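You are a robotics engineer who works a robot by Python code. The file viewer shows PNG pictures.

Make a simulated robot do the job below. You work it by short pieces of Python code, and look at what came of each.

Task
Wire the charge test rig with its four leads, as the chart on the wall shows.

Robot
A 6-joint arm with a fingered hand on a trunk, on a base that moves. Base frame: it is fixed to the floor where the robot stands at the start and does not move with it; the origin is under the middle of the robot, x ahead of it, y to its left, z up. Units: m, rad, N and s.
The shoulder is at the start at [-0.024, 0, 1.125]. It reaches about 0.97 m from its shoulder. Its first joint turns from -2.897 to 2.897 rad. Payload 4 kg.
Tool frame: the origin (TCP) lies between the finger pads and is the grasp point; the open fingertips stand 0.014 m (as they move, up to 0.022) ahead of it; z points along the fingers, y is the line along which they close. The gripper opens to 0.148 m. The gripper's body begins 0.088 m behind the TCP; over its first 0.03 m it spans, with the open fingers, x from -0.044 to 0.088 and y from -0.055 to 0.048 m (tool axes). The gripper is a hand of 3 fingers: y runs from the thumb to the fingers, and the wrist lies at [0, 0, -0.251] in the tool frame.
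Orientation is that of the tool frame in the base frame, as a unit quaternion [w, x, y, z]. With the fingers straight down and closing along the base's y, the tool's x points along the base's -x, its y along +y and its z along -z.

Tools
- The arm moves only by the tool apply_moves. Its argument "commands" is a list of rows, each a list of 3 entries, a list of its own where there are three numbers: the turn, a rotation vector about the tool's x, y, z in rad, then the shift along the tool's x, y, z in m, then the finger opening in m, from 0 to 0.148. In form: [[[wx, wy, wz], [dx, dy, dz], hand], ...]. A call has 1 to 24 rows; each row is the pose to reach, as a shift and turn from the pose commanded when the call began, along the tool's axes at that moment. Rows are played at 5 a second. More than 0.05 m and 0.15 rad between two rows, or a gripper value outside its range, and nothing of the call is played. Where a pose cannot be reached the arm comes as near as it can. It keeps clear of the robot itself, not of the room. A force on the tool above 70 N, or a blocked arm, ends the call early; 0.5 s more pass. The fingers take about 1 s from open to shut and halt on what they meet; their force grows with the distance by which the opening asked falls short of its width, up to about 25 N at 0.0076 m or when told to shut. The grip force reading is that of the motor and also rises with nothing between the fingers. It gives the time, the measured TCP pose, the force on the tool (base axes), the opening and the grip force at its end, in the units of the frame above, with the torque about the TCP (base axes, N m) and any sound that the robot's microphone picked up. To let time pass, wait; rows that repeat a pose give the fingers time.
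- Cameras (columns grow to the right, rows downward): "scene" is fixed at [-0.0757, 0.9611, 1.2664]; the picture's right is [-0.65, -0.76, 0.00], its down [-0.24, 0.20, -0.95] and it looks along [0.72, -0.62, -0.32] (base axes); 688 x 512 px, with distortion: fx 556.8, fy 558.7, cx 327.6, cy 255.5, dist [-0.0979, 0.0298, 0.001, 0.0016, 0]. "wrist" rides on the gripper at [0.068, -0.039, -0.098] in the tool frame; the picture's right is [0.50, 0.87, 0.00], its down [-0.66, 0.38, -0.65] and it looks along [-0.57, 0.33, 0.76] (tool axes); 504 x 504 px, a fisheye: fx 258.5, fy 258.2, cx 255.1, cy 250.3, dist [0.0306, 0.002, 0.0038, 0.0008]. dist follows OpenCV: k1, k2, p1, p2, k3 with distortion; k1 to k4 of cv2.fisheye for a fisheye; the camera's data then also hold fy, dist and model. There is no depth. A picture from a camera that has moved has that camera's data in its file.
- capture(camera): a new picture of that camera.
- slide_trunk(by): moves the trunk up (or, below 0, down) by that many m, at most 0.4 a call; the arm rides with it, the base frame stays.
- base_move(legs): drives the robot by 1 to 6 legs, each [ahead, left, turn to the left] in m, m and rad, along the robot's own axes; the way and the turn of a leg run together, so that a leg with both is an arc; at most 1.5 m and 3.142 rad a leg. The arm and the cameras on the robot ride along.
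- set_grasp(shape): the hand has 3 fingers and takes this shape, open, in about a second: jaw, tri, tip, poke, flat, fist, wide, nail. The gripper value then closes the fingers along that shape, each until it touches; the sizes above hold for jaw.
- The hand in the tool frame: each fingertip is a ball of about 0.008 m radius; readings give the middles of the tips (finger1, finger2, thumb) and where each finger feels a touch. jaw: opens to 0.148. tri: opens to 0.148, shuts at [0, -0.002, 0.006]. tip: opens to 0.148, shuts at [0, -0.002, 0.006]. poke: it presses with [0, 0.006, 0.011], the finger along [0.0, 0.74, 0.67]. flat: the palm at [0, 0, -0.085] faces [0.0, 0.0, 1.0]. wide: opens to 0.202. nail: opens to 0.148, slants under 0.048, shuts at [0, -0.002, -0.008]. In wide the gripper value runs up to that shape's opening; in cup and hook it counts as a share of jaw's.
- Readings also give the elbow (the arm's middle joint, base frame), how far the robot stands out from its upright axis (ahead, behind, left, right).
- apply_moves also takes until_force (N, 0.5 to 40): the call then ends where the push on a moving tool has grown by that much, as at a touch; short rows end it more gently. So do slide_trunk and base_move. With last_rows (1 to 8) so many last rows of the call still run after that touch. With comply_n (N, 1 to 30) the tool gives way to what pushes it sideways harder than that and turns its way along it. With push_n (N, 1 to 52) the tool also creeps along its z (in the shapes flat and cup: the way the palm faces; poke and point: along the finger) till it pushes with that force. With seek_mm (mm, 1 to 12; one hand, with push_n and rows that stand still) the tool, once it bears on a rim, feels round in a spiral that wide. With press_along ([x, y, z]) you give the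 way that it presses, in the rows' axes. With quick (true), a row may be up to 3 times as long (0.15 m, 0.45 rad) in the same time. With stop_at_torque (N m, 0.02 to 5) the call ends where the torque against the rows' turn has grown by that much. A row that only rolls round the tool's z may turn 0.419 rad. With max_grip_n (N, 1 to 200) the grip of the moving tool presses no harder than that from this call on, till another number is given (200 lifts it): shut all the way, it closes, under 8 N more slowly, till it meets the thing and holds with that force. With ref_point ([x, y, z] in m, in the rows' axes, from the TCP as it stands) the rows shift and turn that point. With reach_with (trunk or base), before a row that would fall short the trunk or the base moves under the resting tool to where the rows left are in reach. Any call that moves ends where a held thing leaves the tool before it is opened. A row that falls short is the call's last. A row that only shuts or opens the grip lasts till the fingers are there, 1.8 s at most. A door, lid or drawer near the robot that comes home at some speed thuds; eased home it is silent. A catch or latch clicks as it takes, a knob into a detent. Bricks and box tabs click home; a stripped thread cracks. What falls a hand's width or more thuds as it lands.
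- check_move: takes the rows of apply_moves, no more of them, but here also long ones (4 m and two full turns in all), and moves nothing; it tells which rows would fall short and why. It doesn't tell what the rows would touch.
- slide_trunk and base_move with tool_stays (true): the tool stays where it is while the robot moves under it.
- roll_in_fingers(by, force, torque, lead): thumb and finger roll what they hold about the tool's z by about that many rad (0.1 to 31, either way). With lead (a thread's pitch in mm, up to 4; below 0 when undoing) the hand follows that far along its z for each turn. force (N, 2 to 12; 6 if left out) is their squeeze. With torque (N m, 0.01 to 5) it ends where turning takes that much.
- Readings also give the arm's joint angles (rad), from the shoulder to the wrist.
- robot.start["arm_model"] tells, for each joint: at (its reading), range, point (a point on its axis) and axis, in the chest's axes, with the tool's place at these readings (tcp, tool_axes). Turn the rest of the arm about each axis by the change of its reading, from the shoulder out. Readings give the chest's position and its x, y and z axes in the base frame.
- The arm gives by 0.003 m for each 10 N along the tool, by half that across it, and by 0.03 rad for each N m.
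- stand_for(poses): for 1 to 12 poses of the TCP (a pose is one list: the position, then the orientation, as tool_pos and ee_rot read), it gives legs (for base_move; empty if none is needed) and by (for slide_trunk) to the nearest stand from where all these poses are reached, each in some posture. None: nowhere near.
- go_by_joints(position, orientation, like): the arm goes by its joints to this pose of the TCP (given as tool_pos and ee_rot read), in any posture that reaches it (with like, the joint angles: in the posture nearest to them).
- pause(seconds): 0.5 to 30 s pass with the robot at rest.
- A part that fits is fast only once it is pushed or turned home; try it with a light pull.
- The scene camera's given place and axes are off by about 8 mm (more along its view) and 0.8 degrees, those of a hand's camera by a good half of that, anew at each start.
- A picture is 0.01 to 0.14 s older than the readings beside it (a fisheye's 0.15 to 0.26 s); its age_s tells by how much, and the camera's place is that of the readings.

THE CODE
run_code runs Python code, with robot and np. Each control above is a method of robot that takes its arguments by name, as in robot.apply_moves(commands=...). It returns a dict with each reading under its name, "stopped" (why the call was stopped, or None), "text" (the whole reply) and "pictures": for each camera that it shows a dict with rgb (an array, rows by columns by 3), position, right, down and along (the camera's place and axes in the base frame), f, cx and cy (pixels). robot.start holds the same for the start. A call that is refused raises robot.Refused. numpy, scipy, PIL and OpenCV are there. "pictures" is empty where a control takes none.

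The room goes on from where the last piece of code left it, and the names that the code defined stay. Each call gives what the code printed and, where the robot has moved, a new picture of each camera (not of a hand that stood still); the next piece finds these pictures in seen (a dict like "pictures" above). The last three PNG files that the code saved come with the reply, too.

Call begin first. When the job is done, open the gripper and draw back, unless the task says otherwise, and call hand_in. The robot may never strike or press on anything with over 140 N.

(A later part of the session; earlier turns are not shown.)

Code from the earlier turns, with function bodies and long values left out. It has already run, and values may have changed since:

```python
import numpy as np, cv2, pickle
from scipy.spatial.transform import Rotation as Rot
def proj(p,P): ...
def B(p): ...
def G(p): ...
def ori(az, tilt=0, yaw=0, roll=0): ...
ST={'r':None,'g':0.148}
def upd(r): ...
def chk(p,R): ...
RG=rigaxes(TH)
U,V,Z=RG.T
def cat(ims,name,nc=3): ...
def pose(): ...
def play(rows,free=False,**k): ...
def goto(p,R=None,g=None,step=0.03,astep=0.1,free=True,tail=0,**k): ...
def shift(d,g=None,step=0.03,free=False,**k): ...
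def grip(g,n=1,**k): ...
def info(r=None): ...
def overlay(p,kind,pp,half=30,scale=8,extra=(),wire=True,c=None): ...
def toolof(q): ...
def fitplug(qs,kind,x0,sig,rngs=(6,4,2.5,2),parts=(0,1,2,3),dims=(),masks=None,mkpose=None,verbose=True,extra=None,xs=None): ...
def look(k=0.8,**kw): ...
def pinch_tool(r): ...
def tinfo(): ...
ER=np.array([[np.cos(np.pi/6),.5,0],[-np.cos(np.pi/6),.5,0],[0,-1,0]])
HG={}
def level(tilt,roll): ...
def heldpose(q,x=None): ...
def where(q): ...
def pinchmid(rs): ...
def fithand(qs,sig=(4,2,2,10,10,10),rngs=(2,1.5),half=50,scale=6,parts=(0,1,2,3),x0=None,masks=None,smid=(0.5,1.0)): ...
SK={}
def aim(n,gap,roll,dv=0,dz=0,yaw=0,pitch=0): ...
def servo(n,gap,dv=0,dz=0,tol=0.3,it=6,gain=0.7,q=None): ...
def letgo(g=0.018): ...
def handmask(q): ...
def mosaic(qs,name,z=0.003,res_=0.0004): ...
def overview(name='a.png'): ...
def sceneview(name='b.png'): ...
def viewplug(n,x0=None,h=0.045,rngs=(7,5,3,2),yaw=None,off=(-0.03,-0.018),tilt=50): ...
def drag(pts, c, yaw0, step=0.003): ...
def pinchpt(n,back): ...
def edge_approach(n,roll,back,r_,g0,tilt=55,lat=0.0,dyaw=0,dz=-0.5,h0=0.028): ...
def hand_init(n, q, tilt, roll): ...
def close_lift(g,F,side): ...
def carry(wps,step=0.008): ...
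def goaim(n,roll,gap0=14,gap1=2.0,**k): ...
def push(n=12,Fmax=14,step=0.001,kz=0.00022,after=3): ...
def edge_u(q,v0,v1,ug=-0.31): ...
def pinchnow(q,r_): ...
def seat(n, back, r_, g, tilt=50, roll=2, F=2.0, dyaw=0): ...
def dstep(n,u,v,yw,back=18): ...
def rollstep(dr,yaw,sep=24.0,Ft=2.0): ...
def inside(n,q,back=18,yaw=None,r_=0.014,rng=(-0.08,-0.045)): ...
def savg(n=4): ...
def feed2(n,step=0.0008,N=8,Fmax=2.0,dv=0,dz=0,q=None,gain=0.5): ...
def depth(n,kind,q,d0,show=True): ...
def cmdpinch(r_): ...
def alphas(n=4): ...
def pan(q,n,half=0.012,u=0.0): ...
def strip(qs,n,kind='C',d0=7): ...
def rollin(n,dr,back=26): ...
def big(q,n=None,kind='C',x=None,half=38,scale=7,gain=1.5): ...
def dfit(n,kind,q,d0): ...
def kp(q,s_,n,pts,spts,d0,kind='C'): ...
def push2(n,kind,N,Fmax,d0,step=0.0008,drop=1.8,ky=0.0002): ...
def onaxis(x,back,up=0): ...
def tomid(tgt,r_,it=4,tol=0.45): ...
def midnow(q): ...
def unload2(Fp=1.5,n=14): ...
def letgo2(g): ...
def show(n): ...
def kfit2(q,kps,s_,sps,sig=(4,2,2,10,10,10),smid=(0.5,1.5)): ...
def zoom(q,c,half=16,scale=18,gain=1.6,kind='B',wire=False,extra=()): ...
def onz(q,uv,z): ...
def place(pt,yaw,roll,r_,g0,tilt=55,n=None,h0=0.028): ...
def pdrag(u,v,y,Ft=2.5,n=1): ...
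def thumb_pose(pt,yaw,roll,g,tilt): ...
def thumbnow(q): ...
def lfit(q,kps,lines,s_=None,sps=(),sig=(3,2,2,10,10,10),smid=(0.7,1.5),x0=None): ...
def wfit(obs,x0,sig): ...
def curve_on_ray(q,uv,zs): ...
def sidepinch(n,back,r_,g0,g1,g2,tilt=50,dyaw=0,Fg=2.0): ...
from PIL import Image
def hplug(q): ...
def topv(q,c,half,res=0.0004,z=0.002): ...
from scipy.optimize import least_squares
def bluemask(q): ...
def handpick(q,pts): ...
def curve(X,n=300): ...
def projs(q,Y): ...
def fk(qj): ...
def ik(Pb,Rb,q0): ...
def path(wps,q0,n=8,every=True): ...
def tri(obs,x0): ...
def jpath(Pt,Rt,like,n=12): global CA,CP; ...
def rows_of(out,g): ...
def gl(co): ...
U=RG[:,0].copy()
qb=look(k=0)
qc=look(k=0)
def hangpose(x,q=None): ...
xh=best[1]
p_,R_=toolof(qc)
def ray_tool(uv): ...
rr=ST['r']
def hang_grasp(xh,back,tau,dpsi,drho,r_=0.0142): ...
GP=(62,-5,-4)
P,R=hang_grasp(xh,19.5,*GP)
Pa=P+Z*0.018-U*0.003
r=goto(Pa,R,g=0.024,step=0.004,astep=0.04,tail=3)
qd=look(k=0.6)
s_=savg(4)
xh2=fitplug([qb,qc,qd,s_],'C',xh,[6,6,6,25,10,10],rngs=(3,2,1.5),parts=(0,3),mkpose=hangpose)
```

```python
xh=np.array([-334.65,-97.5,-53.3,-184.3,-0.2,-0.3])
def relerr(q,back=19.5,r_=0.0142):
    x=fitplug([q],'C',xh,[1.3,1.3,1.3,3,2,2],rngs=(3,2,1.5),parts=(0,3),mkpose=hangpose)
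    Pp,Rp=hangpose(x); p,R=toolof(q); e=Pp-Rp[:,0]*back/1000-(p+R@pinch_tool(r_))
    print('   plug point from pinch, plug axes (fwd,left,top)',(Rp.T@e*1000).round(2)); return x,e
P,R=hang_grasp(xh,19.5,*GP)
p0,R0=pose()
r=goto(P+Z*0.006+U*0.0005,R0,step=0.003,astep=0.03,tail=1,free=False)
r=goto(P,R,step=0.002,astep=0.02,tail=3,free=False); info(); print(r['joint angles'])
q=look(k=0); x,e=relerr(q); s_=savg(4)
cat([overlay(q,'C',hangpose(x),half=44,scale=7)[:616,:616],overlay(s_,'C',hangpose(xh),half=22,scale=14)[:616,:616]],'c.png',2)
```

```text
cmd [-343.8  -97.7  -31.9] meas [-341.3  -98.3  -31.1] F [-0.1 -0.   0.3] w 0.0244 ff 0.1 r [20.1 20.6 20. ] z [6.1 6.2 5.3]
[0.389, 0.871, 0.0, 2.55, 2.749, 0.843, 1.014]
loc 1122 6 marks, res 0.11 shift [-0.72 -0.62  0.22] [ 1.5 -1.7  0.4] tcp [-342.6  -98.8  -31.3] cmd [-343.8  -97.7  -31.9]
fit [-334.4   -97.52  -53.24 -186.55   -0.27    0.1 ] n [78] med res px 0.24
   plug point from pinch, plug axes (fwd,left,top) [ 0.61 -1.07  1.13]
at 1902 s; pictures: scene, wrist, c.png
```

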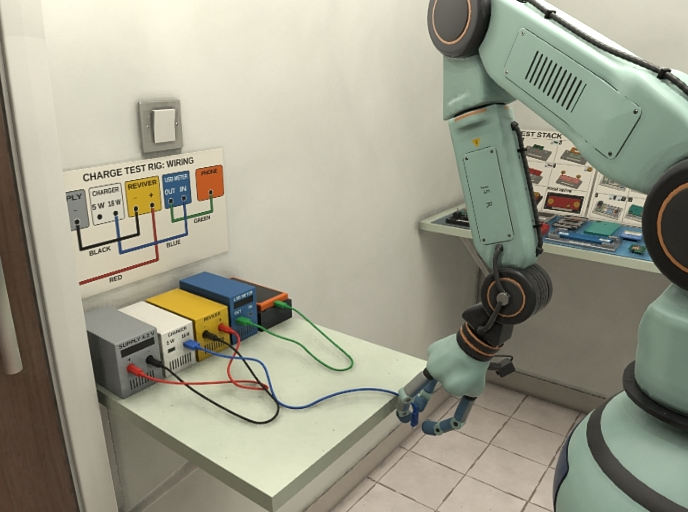

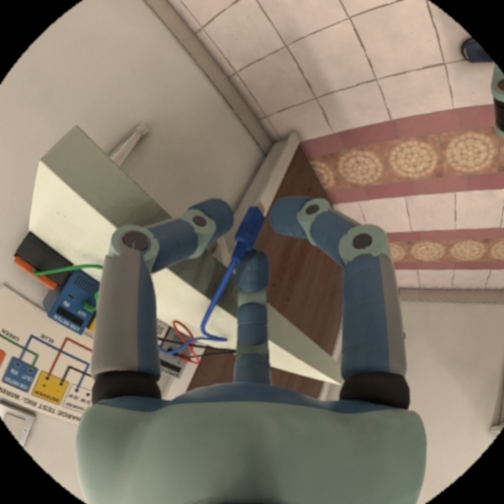

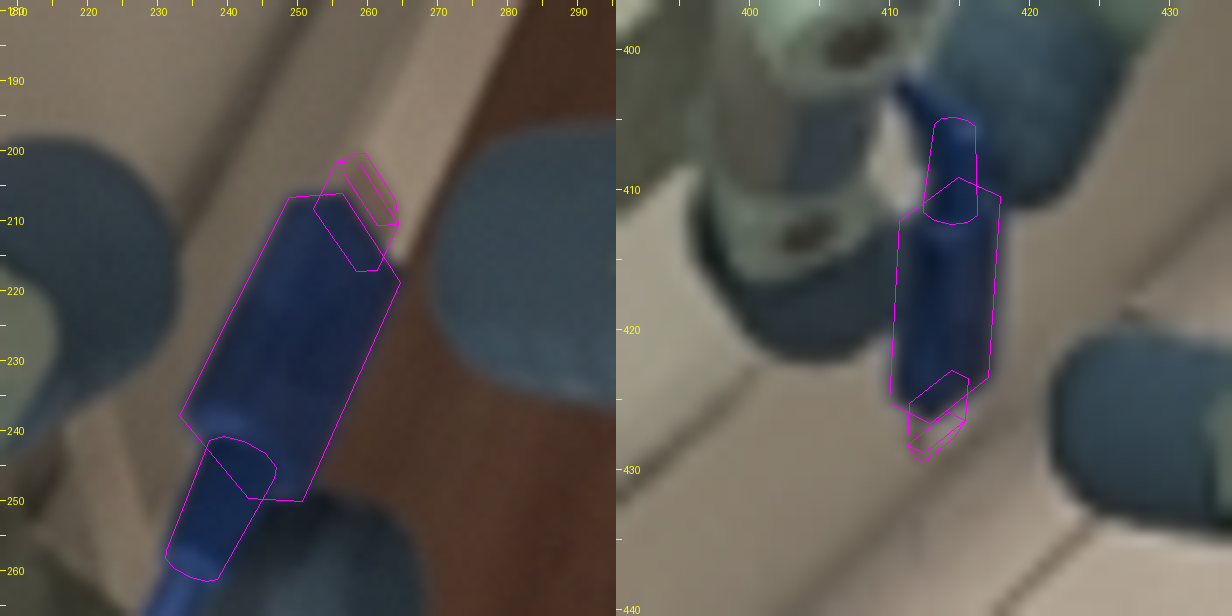

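```python
for i in range(3):
    ee=RG.T@e+np.array([0.0002,0,0])
    if np.abs(ee).max()<0.00045: break
    r=shift(ee*0.8,step=0.002,tail=3); q=look(k=0,verbose=False); x,e=relerr(q)
print(r['joint angles'])
r=grip(0.017,4,max_grip_n=2.0); info()
q=look(k=0,verbose=False); x,e=relerr(q); s_=savg(4)
print('pinch mid now',pinchmid([q['r']]), 'model',pinch_tool(0.0165))
cat([overlay(q,'C',hangpose(x),half=44,scale=7)[:616,:616],overlay(s_,'C',hangpose(xh),half=22,scale=14)[:616,:616]],'c.png',2)
```

```text
fit [-333.56  -97.41  -53.25 -187.4    -0.23   -0.11] n [77] med res px 0.21
   plug point from pinch, plug axes (fwd,left,top) [ 1.25 -0.4  -0.63]
fit [-334.37  -97.08  -53.22 -186.96   -0.16    0.21] n [79] med res px 0.17
   plug point from pinch, plug axes (fwd,left,top) [-0.18  0.06 -0.1 ]
[0.38, 0.876, 0.0, 2.552, 2.763, 0.852, 1.016]
cmd [-343.8  -96.5  -33.4] meas [-341.9  -96.9  -31.8] F [-0.1 -0.1  0.2] w 0.0174 ff 0.1 r [16.5 15.7 15.6] z [5.8 6.2 5.8]
fit [-335.12  -96.29  -53.19 -185.38   -0.47   -0.51] n [61] med res px 0.21
   plug point from pinch, plug axes (fwd,left,top) [-0.18 -0.42  0.88]
pinch mid now [-0.0068 -0.0038  0.006 ] model [-0.0071 -0.0041  0.006 ]
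at 1905 s; pictures: scene, wrist, c.png
```

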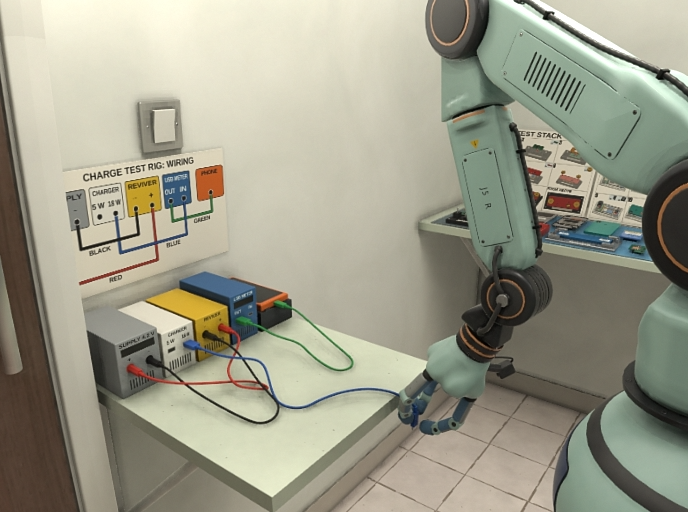

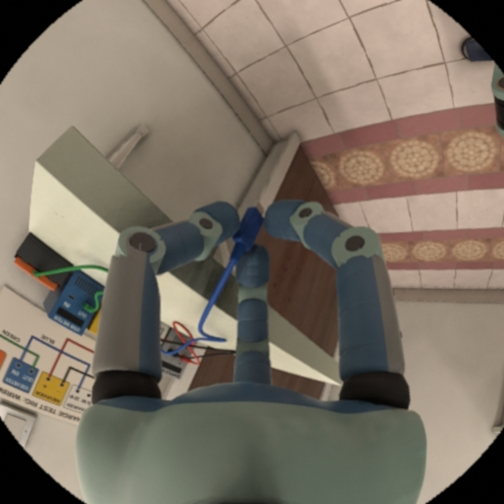

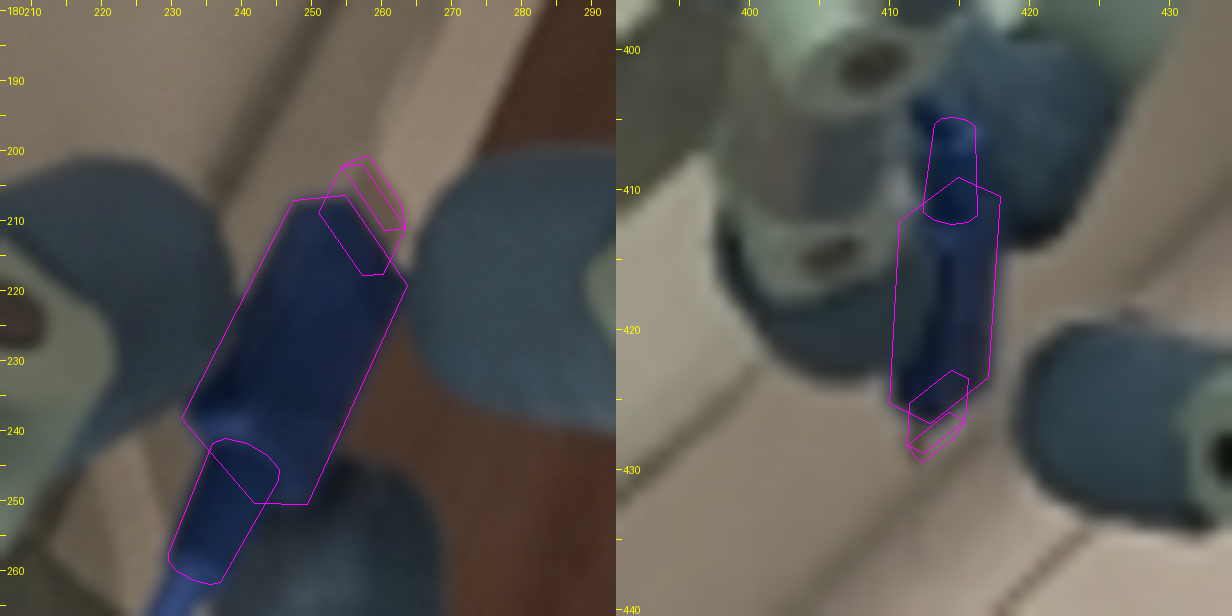

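```python
q_before=q
r=grip(0.009,5,max_grip_n=2.5); info(); tinfo()
q=look(k=0,verbose=False)
x=fitplug([q],'C',xh,[1.5,1.5,1.5,8,5,5],rngs=(3,2,1.5),parts=(0,3),mkpose=hangpose)
Pp,Rp=hangpose(x); p,R=toolof(q); m=pinchmid([q['r']]); print('mid in plug axes',(Rp.T@(p+R@m-Pp)*1000).round(2))
ft=np.array(q['r']['fingertips']); print([ (Rp.T@(p+R@f_-Pp)*1000).round(1) for f_ in ft])
s_=savg(4)
cat([overlay(q,'C',hangpose(x),half=44,scale=7)[:616,:616],overlay(s_,'C',hangpose(x),half=22,scale=14)[:616,:616]],'c.png',2)
```

```text
cmd [-343.8  -96.5  -33.4] meas [-341.8  -97.   -31.8] F [ 0.1 -0.2 -0.1] w 0.0157 ff 2.2 r [11.7 14.8 14.8] z [4.  5.4 5.4]
    touch: [-, [-0.0092, 0.0022, 0.0047], [-0.0033, -0.0087, 0.0063]]
   tips [[-350.1, -95.5, -40.8], [-333.2, -83.8, -32.2], [-332.9, -109.7, -34.1]] contacts (rig axes, from tip) [None, [-0.2, -6.7, 0.1], [0.3, 7.0, -0.2]]
fit [-336.6   -95.06  -53.1  -183.19    1.97   -3.23] n [45] med res px 0.18
mid in plug axes [-19.87   0.52  -1.22]
[array([-11.6,   0.6,  15.7]), array([-20.1, -12.5,  -0.3]), array([-19.6,  13.5,  -2.2])]
at 1906 s; pictures: scene, wrist, c.png
```

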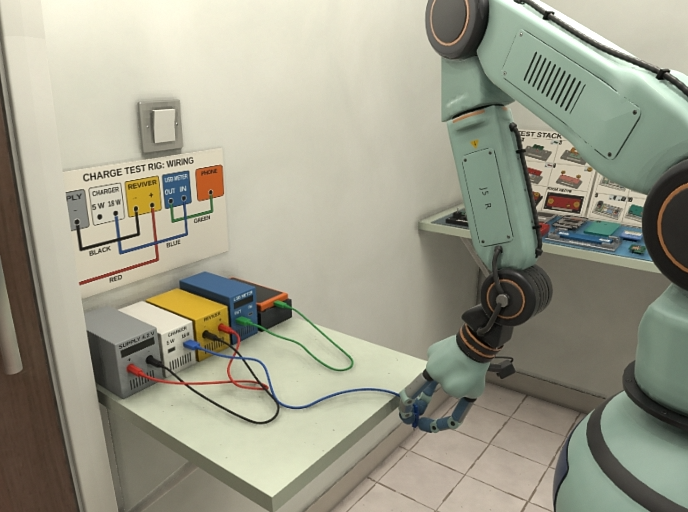

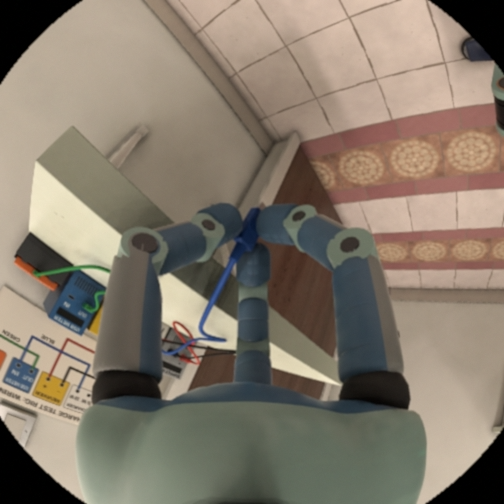

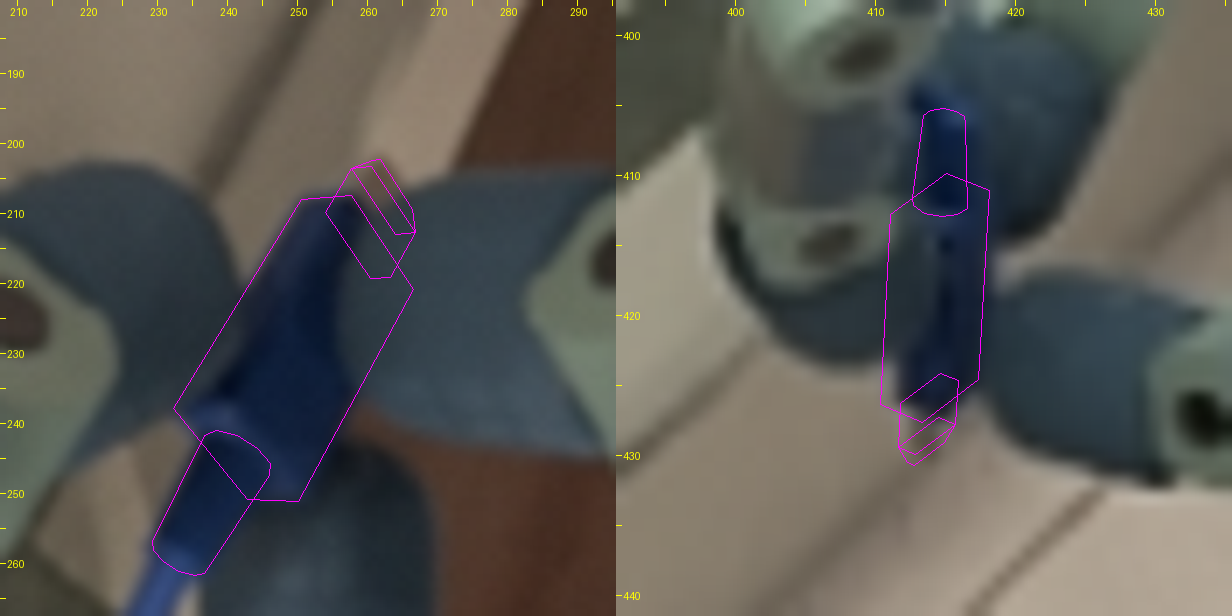

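```python
p,R=toolof(q); L=level(62,0)
Pp,Rp=hangpose((x+np.array([-334.6,-96.5,-53.2,-185,1,-1.5]))/2)
a_=L.T@R.T@(Pp-p)*1000; y_,pt_,rl_=Rot.from_matrix(L.T@R.T@Rp).as_euler('ZYX',degrees=True)
HG.clear(); HG.update(kind='C',L=L,x0=np.r_[a_,y_,-pt_,rl_]); HG['x']=HG['x0'].copy(); print('prior',HG['x0'].round(1))
fithand([q]); qs=[q]
r=grip(0.003,5,max_grip_n=5); info(); tinfo()
q=look(k=0,verbose=False); fithand([q]); qs.append(q)
r=upd(robot.pause(seconds=4.0)); info()
q=look(k=0,verbose=False); fithand([q]); qs.append(q)
cat([zoom(o,(250,228),half=36,scale=8,gain=2.0,kind='C') for o in qs],'c.png',3)
```

```text
prior [21.3  0.6 -7.7  2.7  1.9  3.6]
fit [21.2  -0.06 -6.26  1.79  3.3   1.36] n [58] med res px 0.19
   off the pinch middle (left, up) [-0.48  1.35]
cmd [-343.8  -96.5  -33.4] meas [-341.8  -97.   -31.8] F [ 0.1 -0.2 -0.2] w 0.0149 ff 4.8 r [ 7.6 13.8 13.6] z [3.2 5.1 4.4]
    touch: [-, [-0.0082, 0.002, 0.0051], [-0.0041, -0.0093, 0.0043]]
   tips [[-347.0, -96.1, -38.2], [-334.3, -84.4, -32.4], [-333.6, -108.6, -33.3]] contacts (rig axes, from tip) [None, [0.3, -6.7, -0.4], [1.0, 5.5, 1.1]]
fit [21.58  1.08 -5.96  5.26  2.98 -1.02] n [54] med res px 0.20
   off the pinch middle (left, up) [-0.34  0.84]
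cmd [-343.8  -96.5  -33.4] meas [-341.9  -96.9  -31.8] F [ 0.1 -0.  -0. ] w 0.0152 ff 5.0 r [ 8.1 12.3 13.6] z [1.9 4.9 4.4]
    touch: [-, [-0.0083, 0.0019, 0.005], [-0.0022, -0.0094, 0.0047]]
fit [21.07  0.89 -5.94  2.82  2.32 -1.53] n [52] med res px 0.16
   off the pinch middle (left, up) [-0.43  1.01]
at 1912 s; pictures: scene, wrist, c.png
```

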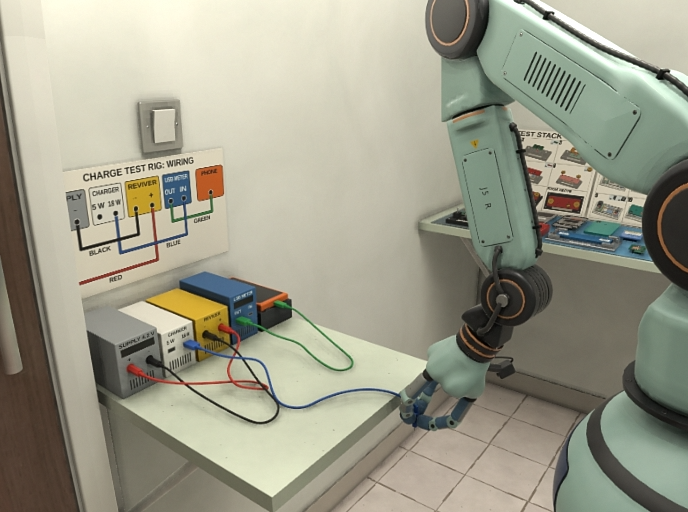

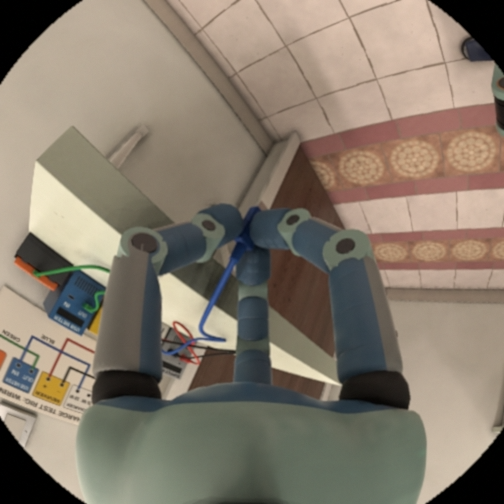

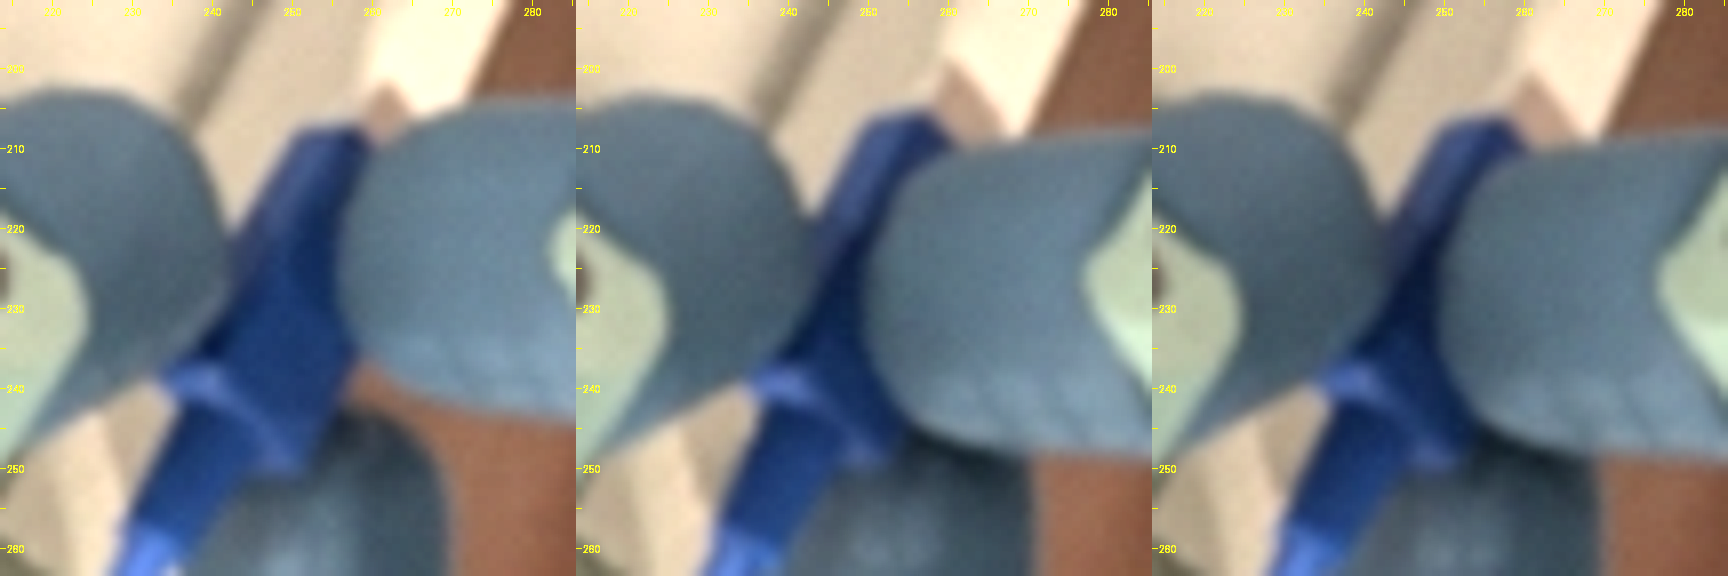

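```python
def knuckles(P,R):
    o=[]
    for e_ in ER[1:]:
        for r_,z_ in [(0.0136,0.005),(0.025,-0.0155),(0.047,-0.041)]:
            o.append(G(P+R@(e_*r_+np.array([0,0,z_])))*1000)
    o.append(G(P+R@HG['L']@np.array([0.029,0,-0.006]))*1000)
    return np.array(o)
def dshelf(X_):
    du=np.maximum(-311-X_[:,0],0); dz=np.maximum(X_[:,2],0)+np.maximum(-20-X_[:,2],0); dv=np.maximum(-200-X_[:,1],0)
    return np.sqrt(du**2+dz**2+dv**2)
qt,out=jpath(B((-0.345,-0.10,0.055)),ori(30,18,-142,0),[0.1,0.56,0,2.2,2.7,-0.5,0.7],n=20); print(qt.round(2))
for P,R in out[1::2]: print((G(P)*1000).round(0),dshelf(knuckles(P,R)).round(0))
rows=rows_of(out,0.003); print(robot.check_move(commands=rows)['text'][:300])
```

```text
[ 0.07  0.57  0.    2.18  2.75 -0.57  0.66]
[-343.  -94.  -38.] [31. 28. 32. 31. 26. 26. 55.]
[-343.  -93.  -39.] [33. 28. 30. 31. 22. 19. 58.]
[-343.  -93.  -38.] [34. 28. 29. 30. 19. 13. 58.]
[-343.  -94.  -34.] [33. 29. 30. 27. 17. 12. 55.]
[-343.  -95.  -27.] [31. 29. 32. 23. 14. 18. 51.]
[-343.  -96.  -16.] [31. 30. 37. 21. 12. 26. 46.]
[-343.  -97.   -3.] [32. 33. 45. 21. 16. 38. 42.]
[-344.  -99.   13.] [34. 41. 58. 23. 29. 52. 43.]
[-344. -100.   33.] [44. 55. 73. 34. 46. 68. 45.]
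[-345. -100.   55.] [61. 74. 92. 53. 66. 87. 56.]
every row is in reach
fingertips at the last pose, as now bent (base frame): [[0.387, 0.38, 0.877], [0.386, 0.397, 0.869], [0.405, 0.382, 0.869]]
at 1912 s; pictures: scene, wrist
```

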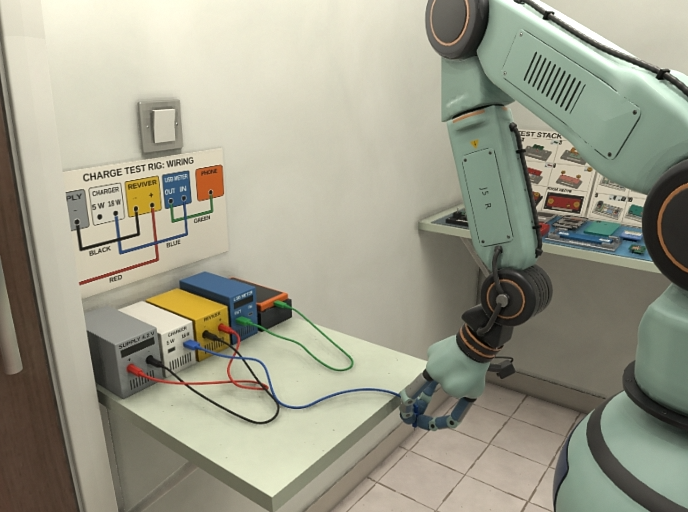

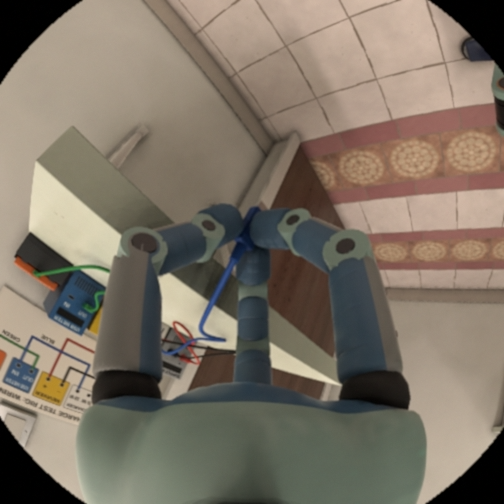

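```python
p0,R0=pose(); Pm=B((-0.345,-0.100,0.008)); Rmid=ori(30,-17,-158,0)
qj=np.array(ST['r']['joint angles'])
for t in np.linspace(0,1,6):
    P=p0+(Pm-p0)*t; R=R0@Rot.from_rotvec(Rot.from_matrix(R0.T@Rmid).as_rotvec()*t).as_matrix(); qj,e=ik(P,R,qj); print(qj.round(2),dshelf(knuckles(P,R)).round(0))
print(chk(Pm,Rmid)[:200])
```

```text
[0.39 0.89 0.   2.56 2.75 0.86 1.01] [28. 29. 36. 29. 29. 33. 50.]
[0.39 0.83 0.   2.55 2.71 0.76 0.97] [26. 30. 41. 25. 27. 33. 44.]
[0.39 0.78 0.   2.54 2.67 0.66 0.95] [27. 32. 47. 23. 25. 36. 39.]
[0.39 0.73 0.   2.53 2.61 0.56 0.94] [28. 34. 53. 23. 25. 41. 36.]
[0.38 0.68 0.   2.51 2.55 0.47 0.94] [30. 39. 60. 23. 28. 48. 34.]
[0.37 0.64 0.   2.5  2.46 0.37 0.97] [31. 44. 67. 23. 33. 55. 34.]
every row is in reach
fingertips at the last pose, as now bent (base frame): [[0.387, 0.382, 0.825], [0.392, 0.4, 0.826], [0.406, 0.381, 0.826]]
at 1912 s; pictures: scene, wrist
```

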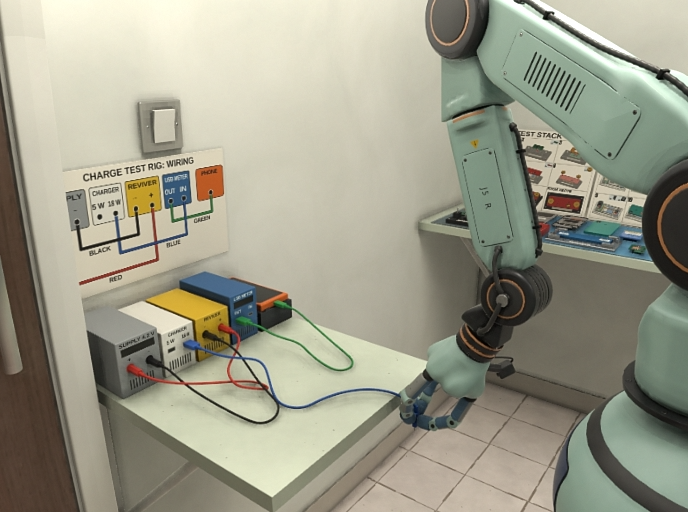

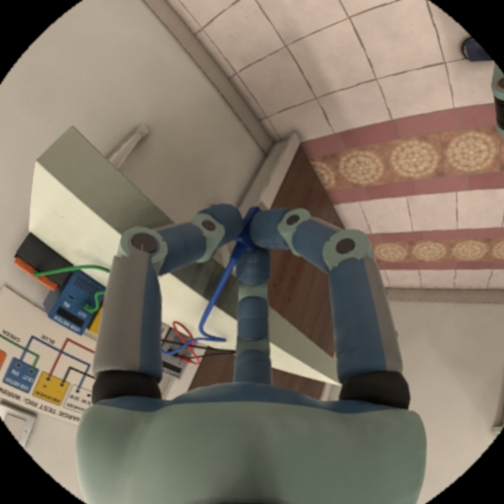

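```python
r=goto(Pm,Rmid,step=0.004,astep=0.03,tail=2,free=False); info()
qt,out=jpath(B((-0.335,-0.10,0.06)),ori(30,18,-142,0),[0.1,0.56,0,2.2,2.7,-0.5,0.7],n=20); print(qt.round(2))
dm=min(dshelf(knuckles(P,R)).min() for P,R in out); print('min clearance',dm)
rows=rows_of(out,0.003); t_=robot.check_move(commands=rows)['text']; print(t_[:100])
if dm>17 and 'every row' in t_ and not r['stopped']:
    r=play(rows+[rows[-1]]*2,free=False); info(); print(r['joint angles'])
q=look(k=0); fithand([q])
Image.fromarray(zoom(q,(250,228),half=36,scale=8,gain=1.8,kind='C')).save('c.png')
```

```text
cmd [-345. -100.    8.] meas [-343.7 -100.6    8.1] F [-0.3 -0.3 -0.1] w 0.0152 ff 5.0 r [ 8.1 13.6 13.6] z [1.9 5.2 4.4]
    touch: [-, [-0.009, 0.002, 0.0051], [-0.003, -0.008, 0.0042]]
[ 0.07  0.57  0.    2.15  2.77 -0.6   0.64]
min clearance 16.60829117466721
every row is in reach
fingertips at the last pose, as now bent (base frame): [[0.397, 0.382, 0.882],
loc 1141 7 marks, res 0.12 shift [-0.54  0.06  0.18] [ 1.4 -1.1  2.3] tcp [-344.1 -100.8    8.3] cmd [-345. -100.    8.]
fit [21.11  0.12 -6.29  2.31  1.45  3.54] n [45] med res px 0.17
   off the pinch middle (left, up) [-0.55  1.5 ]
at 1915 s; pictures: scene, wrist, c.png
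```

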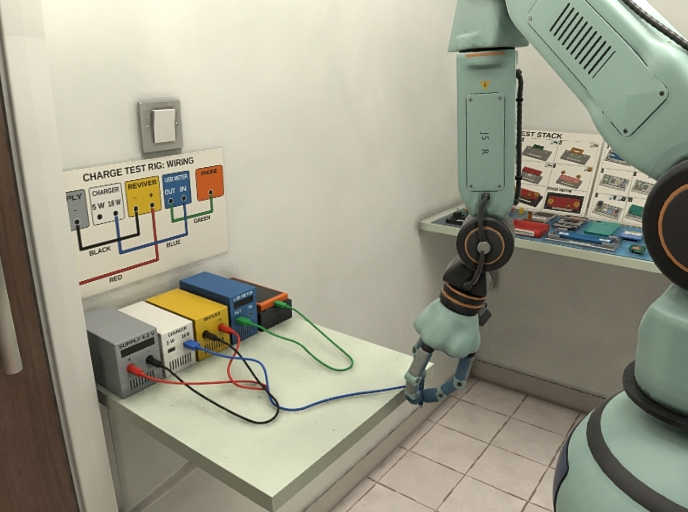

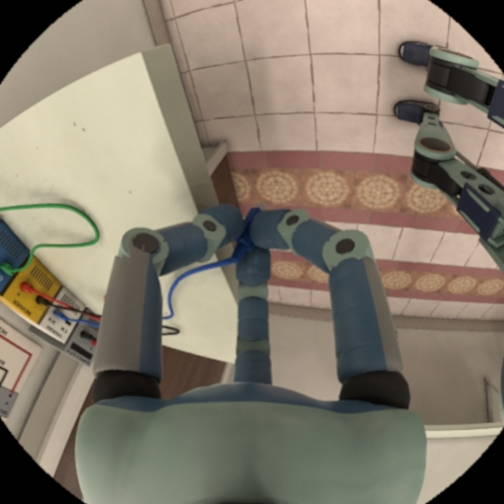

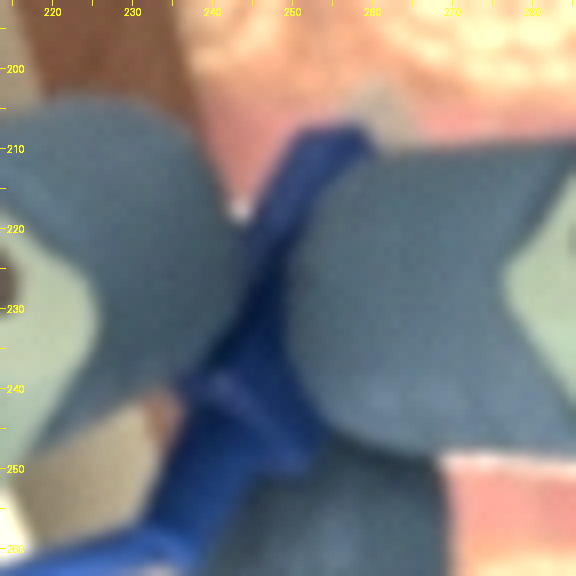

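```python
qt,out=jpath(B((-0.345,-0.095,0.068)),ori(30,16,-142,0),[0.1,0.56,0,2.2,2.7,-0.5,0.7],n=20); print(qt.round(2))
dm=min(dshelf(knuckles(P,R)).min() for P,R in out); print('min clearance',dm)
rows=rows_of(out,0.003); t_=robot.check_move(commands=rows)['text']; print(t_[:100])
if dm>17 and 'every row' in t_:
    r=play(rows+[rows[-1]]*2,free=False); info(); print(r['joint angles'])
    if not r['stopped']:
        ok=carry([(np.array((-0.30,-0.11,0.075)),ori(30,45,-125,2)),(np.array((-0.26,-0.125,0.075)),ori(30,58,-100,2))]); print(ok,ST['r']['joint angles'])
q=look(k=0); fithand([q])
Image.fromarray(zoom(q,(250,228),half=36,scale=8,gain=1.8,kind='C')).save('c.png')
```

```text
[ 0.07  0.52  0.    2.21  2.79 -0.56  0.62]
min clearance 20.460472666061328
every row is in reach
fingertips at the last pose, as now bent (base frame): [[0.386, 0.385, 0.889],
cmd [-345.  -95.   68.] meas [-344.2  -95.9   69.5] F [ 0.1 -0.   0.1] w 0.0153 ff 5.2 r [ 8.1 14.2 13.6] z [1.9 5.2 4.4]
    touch: [-, [-0.0093, 0.0015, 0.0049], [-0.0033, -0.0079, 0.0049]]
[0.073, 0.52, 0.0, 2.203, 2.8, -0.567, 0.614]
carry [-0.3   -0.11   0.075] F [-0.1  0.  -0.1] ff 5.1 [ 8.1 13.  13.6] [0, 1, 1]
carry [-0.26  -0.125  0.075] F [ 0.6 -0.   0.1] ff 4.9 [ 8.1 13.  13.6] [0, 1, 1]
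True [-0.234, 0.86, 0.0, 1.89, 2.087, -1.159, 0.791]
loc 1142 0 marks, res 0.00 shift [0. 0. 0.] [0. 0. 0.] tcp [-261.  -125.5   75.7] cmd [-260.1 -124.9   75. ]
fit [21.32  0.39 -6.62  2.27 -0.85  3.3 ] n [47] med res px 0.19
   off the pinch middle (left, up) [-0.7   2.02]
at 1925 s; pictures: scene, wrist, c.png
```

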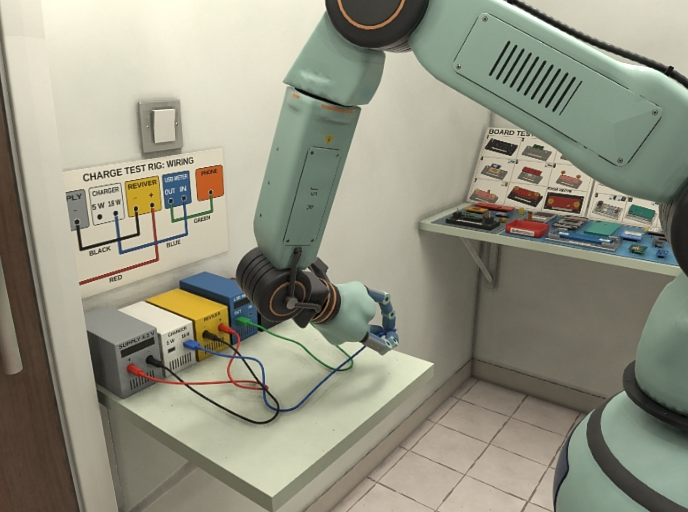

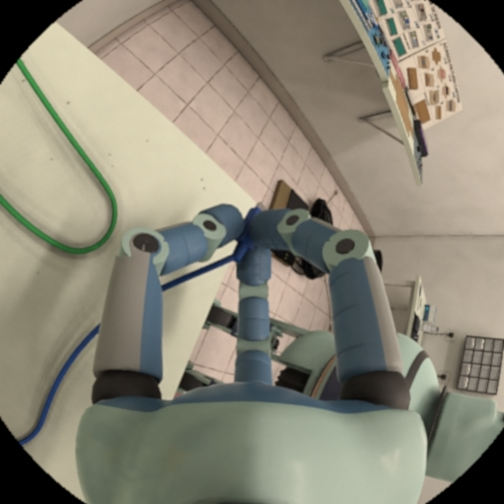

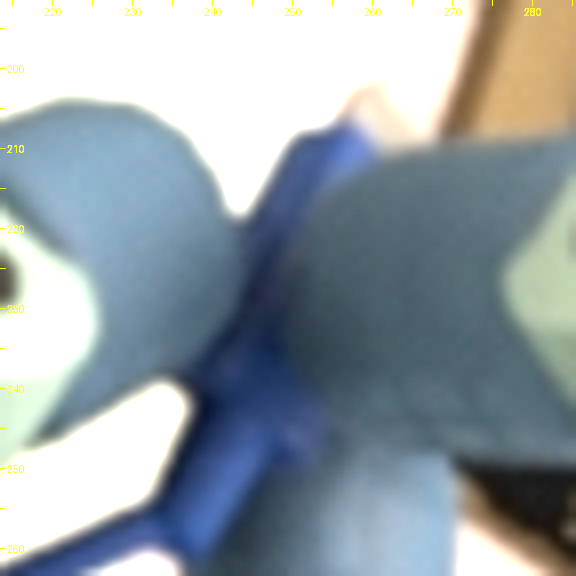

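```python
W=[((-0.20,-0.125,0.08),ori(30,60,-60,3)),((-0.125,-0.105,0.085),ori(30,62,-22,4)),((-0.072,-0.09,0.072),ori(30,62,0,4))]
ok=carry([(np.array(p),R) for p,R in W],step=0.012); print(ok)
q=look(k=0.7); info(); fithand([q]); where(q); tinfo()
cat([zoom(q,(250,228),half=36,scale=8,gain=1.6,kind='C'),zoom(q,(250,228),half=36,scale=8,gain=1.6,kind='C',wire=True)],'c.png',2)
```

```text
carry [-0.2   -0.125  0.08 ] F [-0.2 -0.4 -0.2] ff 4.9 [ 8.1 14.6 13.6] [0, 1, 1]
carry [-0.125 -0.105  0.085] F [-0.1  0.3  0. ] ff 4.8 [ 8.1 13.8 12.8] [0, 1, 1]
carry [-0.072 -0.09   0.072] F [ 0.3  0.3 -0.5] ff 5.1 [ 8.1 13.8 12.8] [0, 1, 1]
True
loc 1143 7 marks, res 0.11 shift [-0.29 -0.82  0.75] [ 1.6 -0.  -4.1] tcp [-71.  -92.3  71.9] cmd [-71.6 -90.3  71.6]
cmd [-71.2 -91.7  71.8] meas [-70.8 -91.   70.6] F [ 0.3  0.3 -0.5] w 0.0139 ff 5.1 r [ 8.1 13.9 12.8] z [1.9 5.8 5.2]
    touch: [-, [-0.0088, 0.0038, 0.0049], [-0.0029, -0.008, 0.0049]]
fit [22.37  0.19 -7.57  4.03 -1.49  1.04] n [48] med res px 0.30
   off the pinch middle (left, up) [-0.25  1.05]
   plug shoulder [-48.67 -91.71  64.43] nose [-41.29 -91.23  64.28] yaw/pitch/roll [ 3.8 -1.2  5.2]
   tips [[-65.3, -91.9, 76.8], [-68.3, -103.2, 62.2], [-69.5, -79.7, 62.8]] contacts (rig axes, from tip) [None, [-0.9, 5.0, 0.6], [-0.1, -5.3, 0.2]]
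at 1934 s; pictures: scene, wrist, c.png
```

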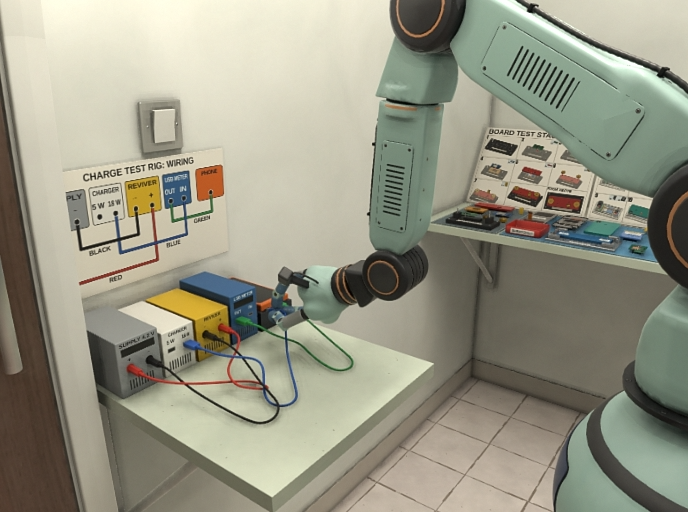

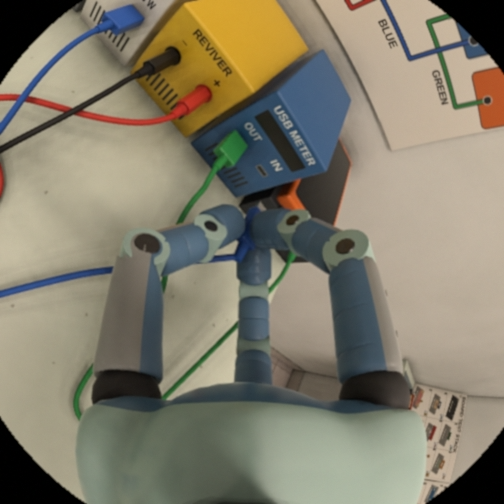

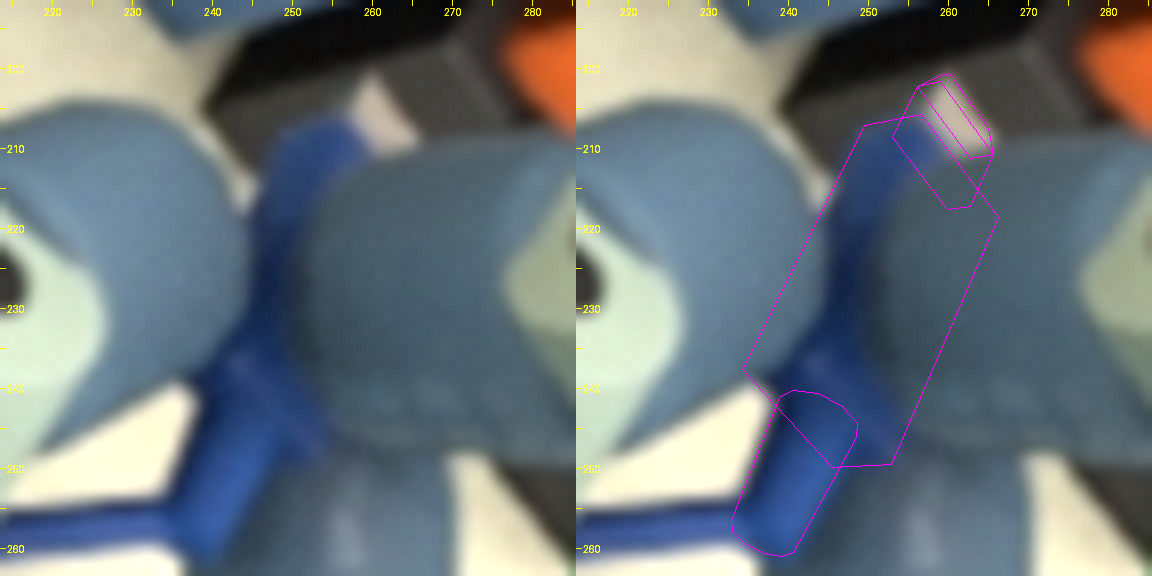

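```python
HG['x0']=HG['x'].copy()
P,R=aim('IN',9,3,dz=3,yaw=1.0); r=goto(P,R,step=0.006,astep=0.04,tail=2,free=False); q=look(k=0.7); info(); fithand([q]); where(q)
s_=savg(4)
P,R=heldpose(q)
a=overlay(s_,'C',(P,R),half=16,scale=18,extra=[B(SK['IN']),B(SK['OUT'])])
b=zoom(q,(252,220),half=36,scale=8,gain=1.7,kind='C',wire=False)
c=zoom(q,(252,220),half=36,scale=8,gain=1.7,kind='C',wire=True,extra=[B(SK['IN'])])
cat([a,b,c],'d.png',3)
```

```text
loc 1144 4 marks, res 0.12 shift [ 0.16 -1.12 -0.45] [ 0.7  0.5 -0.3] tcp [-40.3 -87.2  55.3] cmd [-38.9 -87.6  54.8]
cmd [-39.9 -87.3  55.2] meas [-40.1 -85.8  54.9] F [ 0.1 -0.3 -0.3] w 0.0139 ff 4.9 r [ 7.9 13.7 12.8] z [3.2 5.1 5.2]
    touch: [[0.0009, 0.0008, 0.006], [-0.0085, 0.0028, 0.0055], [-0.003, -0.0081, 0.0053]]
fit [22.05  0.04 -7.67  3.48 -2.05  0.82] n [40] med res px 0.20
   off the pinch middle (left, up) [-0.26  0.97]
   plug shoulder [-18.14 -87.92  48.16] nose [-10.75 -87.82  48.07] yaw/pitch/roll [ 0.8 -0.7  3. ]
at 1935 s; pictures: scene, wrist, d.png
```

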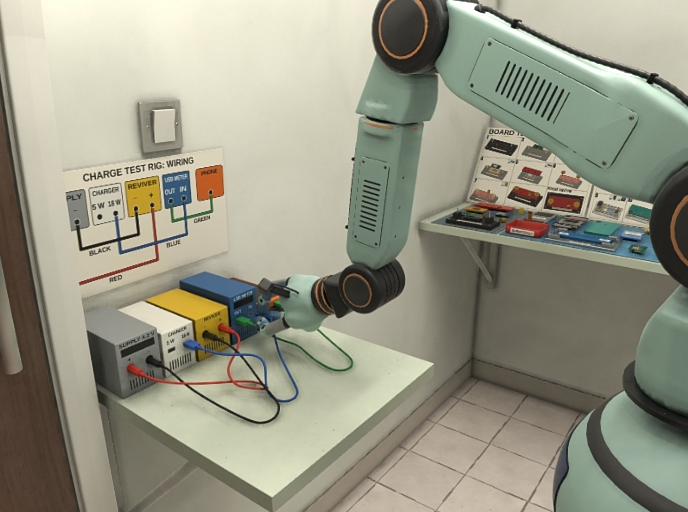

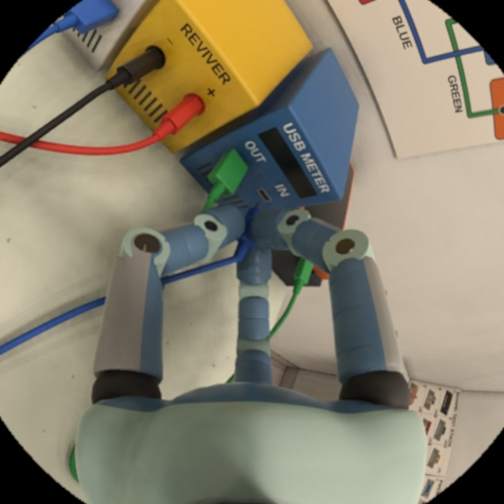

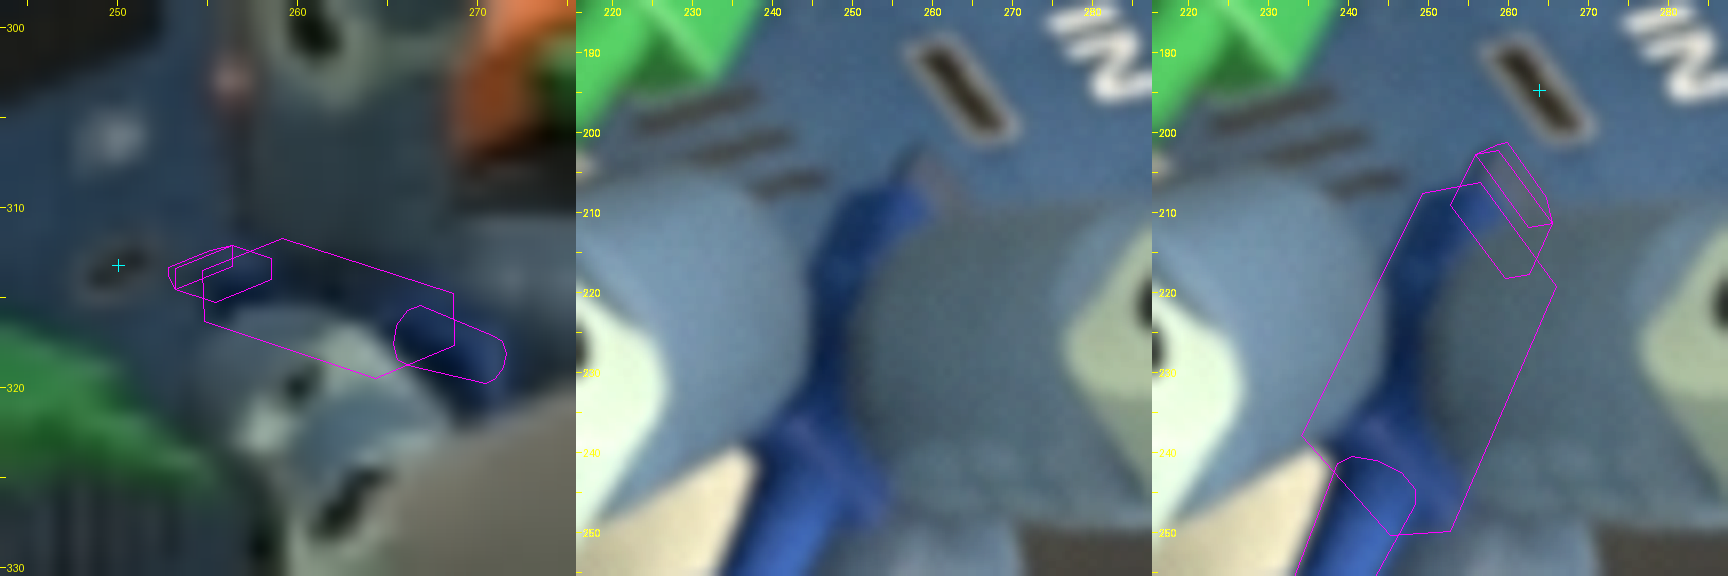

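```python
P,R=aim('IN',3.5,3,yaw=1.0); r=goto(P,R,step=0.003,astep=0.04,tail=2,free=False); info()
q=look(k=0); fithand([q])
q=servo('IN',1.5,q=q); info(); fithand([q]); where(q); tinfo()
b=zoom(q,(255,210),half=22,scale=13,gain=1.9,kind='C',wire=False)
c=zoom(q,(255,210),half=22,scale=13,gain=1.9,kind='C',wire=True,extra=[B(SK['IN'])])
cat([b,c],'d.png',2)
```

```text
cmd [-33.2 -87.7  51.7] meas [-33.6 -87.6  52.7] F [-1.1 -0.5 -0.1] w 0.014 ff 5.0 r [ 7.8 12.6 12.8] z [3.3 4.9 5.2]
    touch: [[0.0006, 0.0007, 0.0053], [-0.0074, 0.0031, 0.0055], [-0.0021, -0.0083, 0.0049]]
loc 1149 4 marks, res 0.08 shift [ 0.16  0.29 -0.57] [ 1.1  0.5 -0.3] tcp [-34.1 -87.5  52. ] cmd [-33.2 -87.7  51.7]
fit [22.05  0.06 -7.83  2.41 -4.11 -4.02] n [44] med res px 0.19
   off the pinch middle (left, up) [-0.25  0.96]
   err [2.94 0.02 0.17] [-0.3 -2.2 -2. ]
   err [-0.18 -0.02  0.11] [-0.3 -2.1 -1.9]
cmd [-31.1 -87.7  51.8] meas [-31.8 -87.8  52.4] F [-1.  -0.3  0.5] w 0.014 ff 4.6 r [ 7.8 12.6 12.8] z [3.3 4.9 5.2]
    touch: [[0.0011, 0.0008, 0.0057], [-0.0076, 0.0035, 0.005], [-0.0019, -0.0074, 0.0049]]
fit [21.37  0.49 -7.56  3.84 -3.06 -0.37] n [42] med res px 0.20
   off the pinch middle (left, up) [-0.28  0.83]
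   plug shoulder [ -9.38 -87.74  45.16] nose [ -1.98 -87.6   45.04] yaw/pitch/roll [ 1.1 -1.   1.7]
   tips [[-25.4, -87.6, 58.0], [-29.8, -99.5, 46.0], [-29.7, -76.8, 44.2]] contacts (rig axes, from tip) [[-0.7, -0.5, -6.9], [0.1, 5.0, -0.4], [0.2, -5.4, 1.4]]
at 1937 s; pictures: scene, wrist, d.png
```

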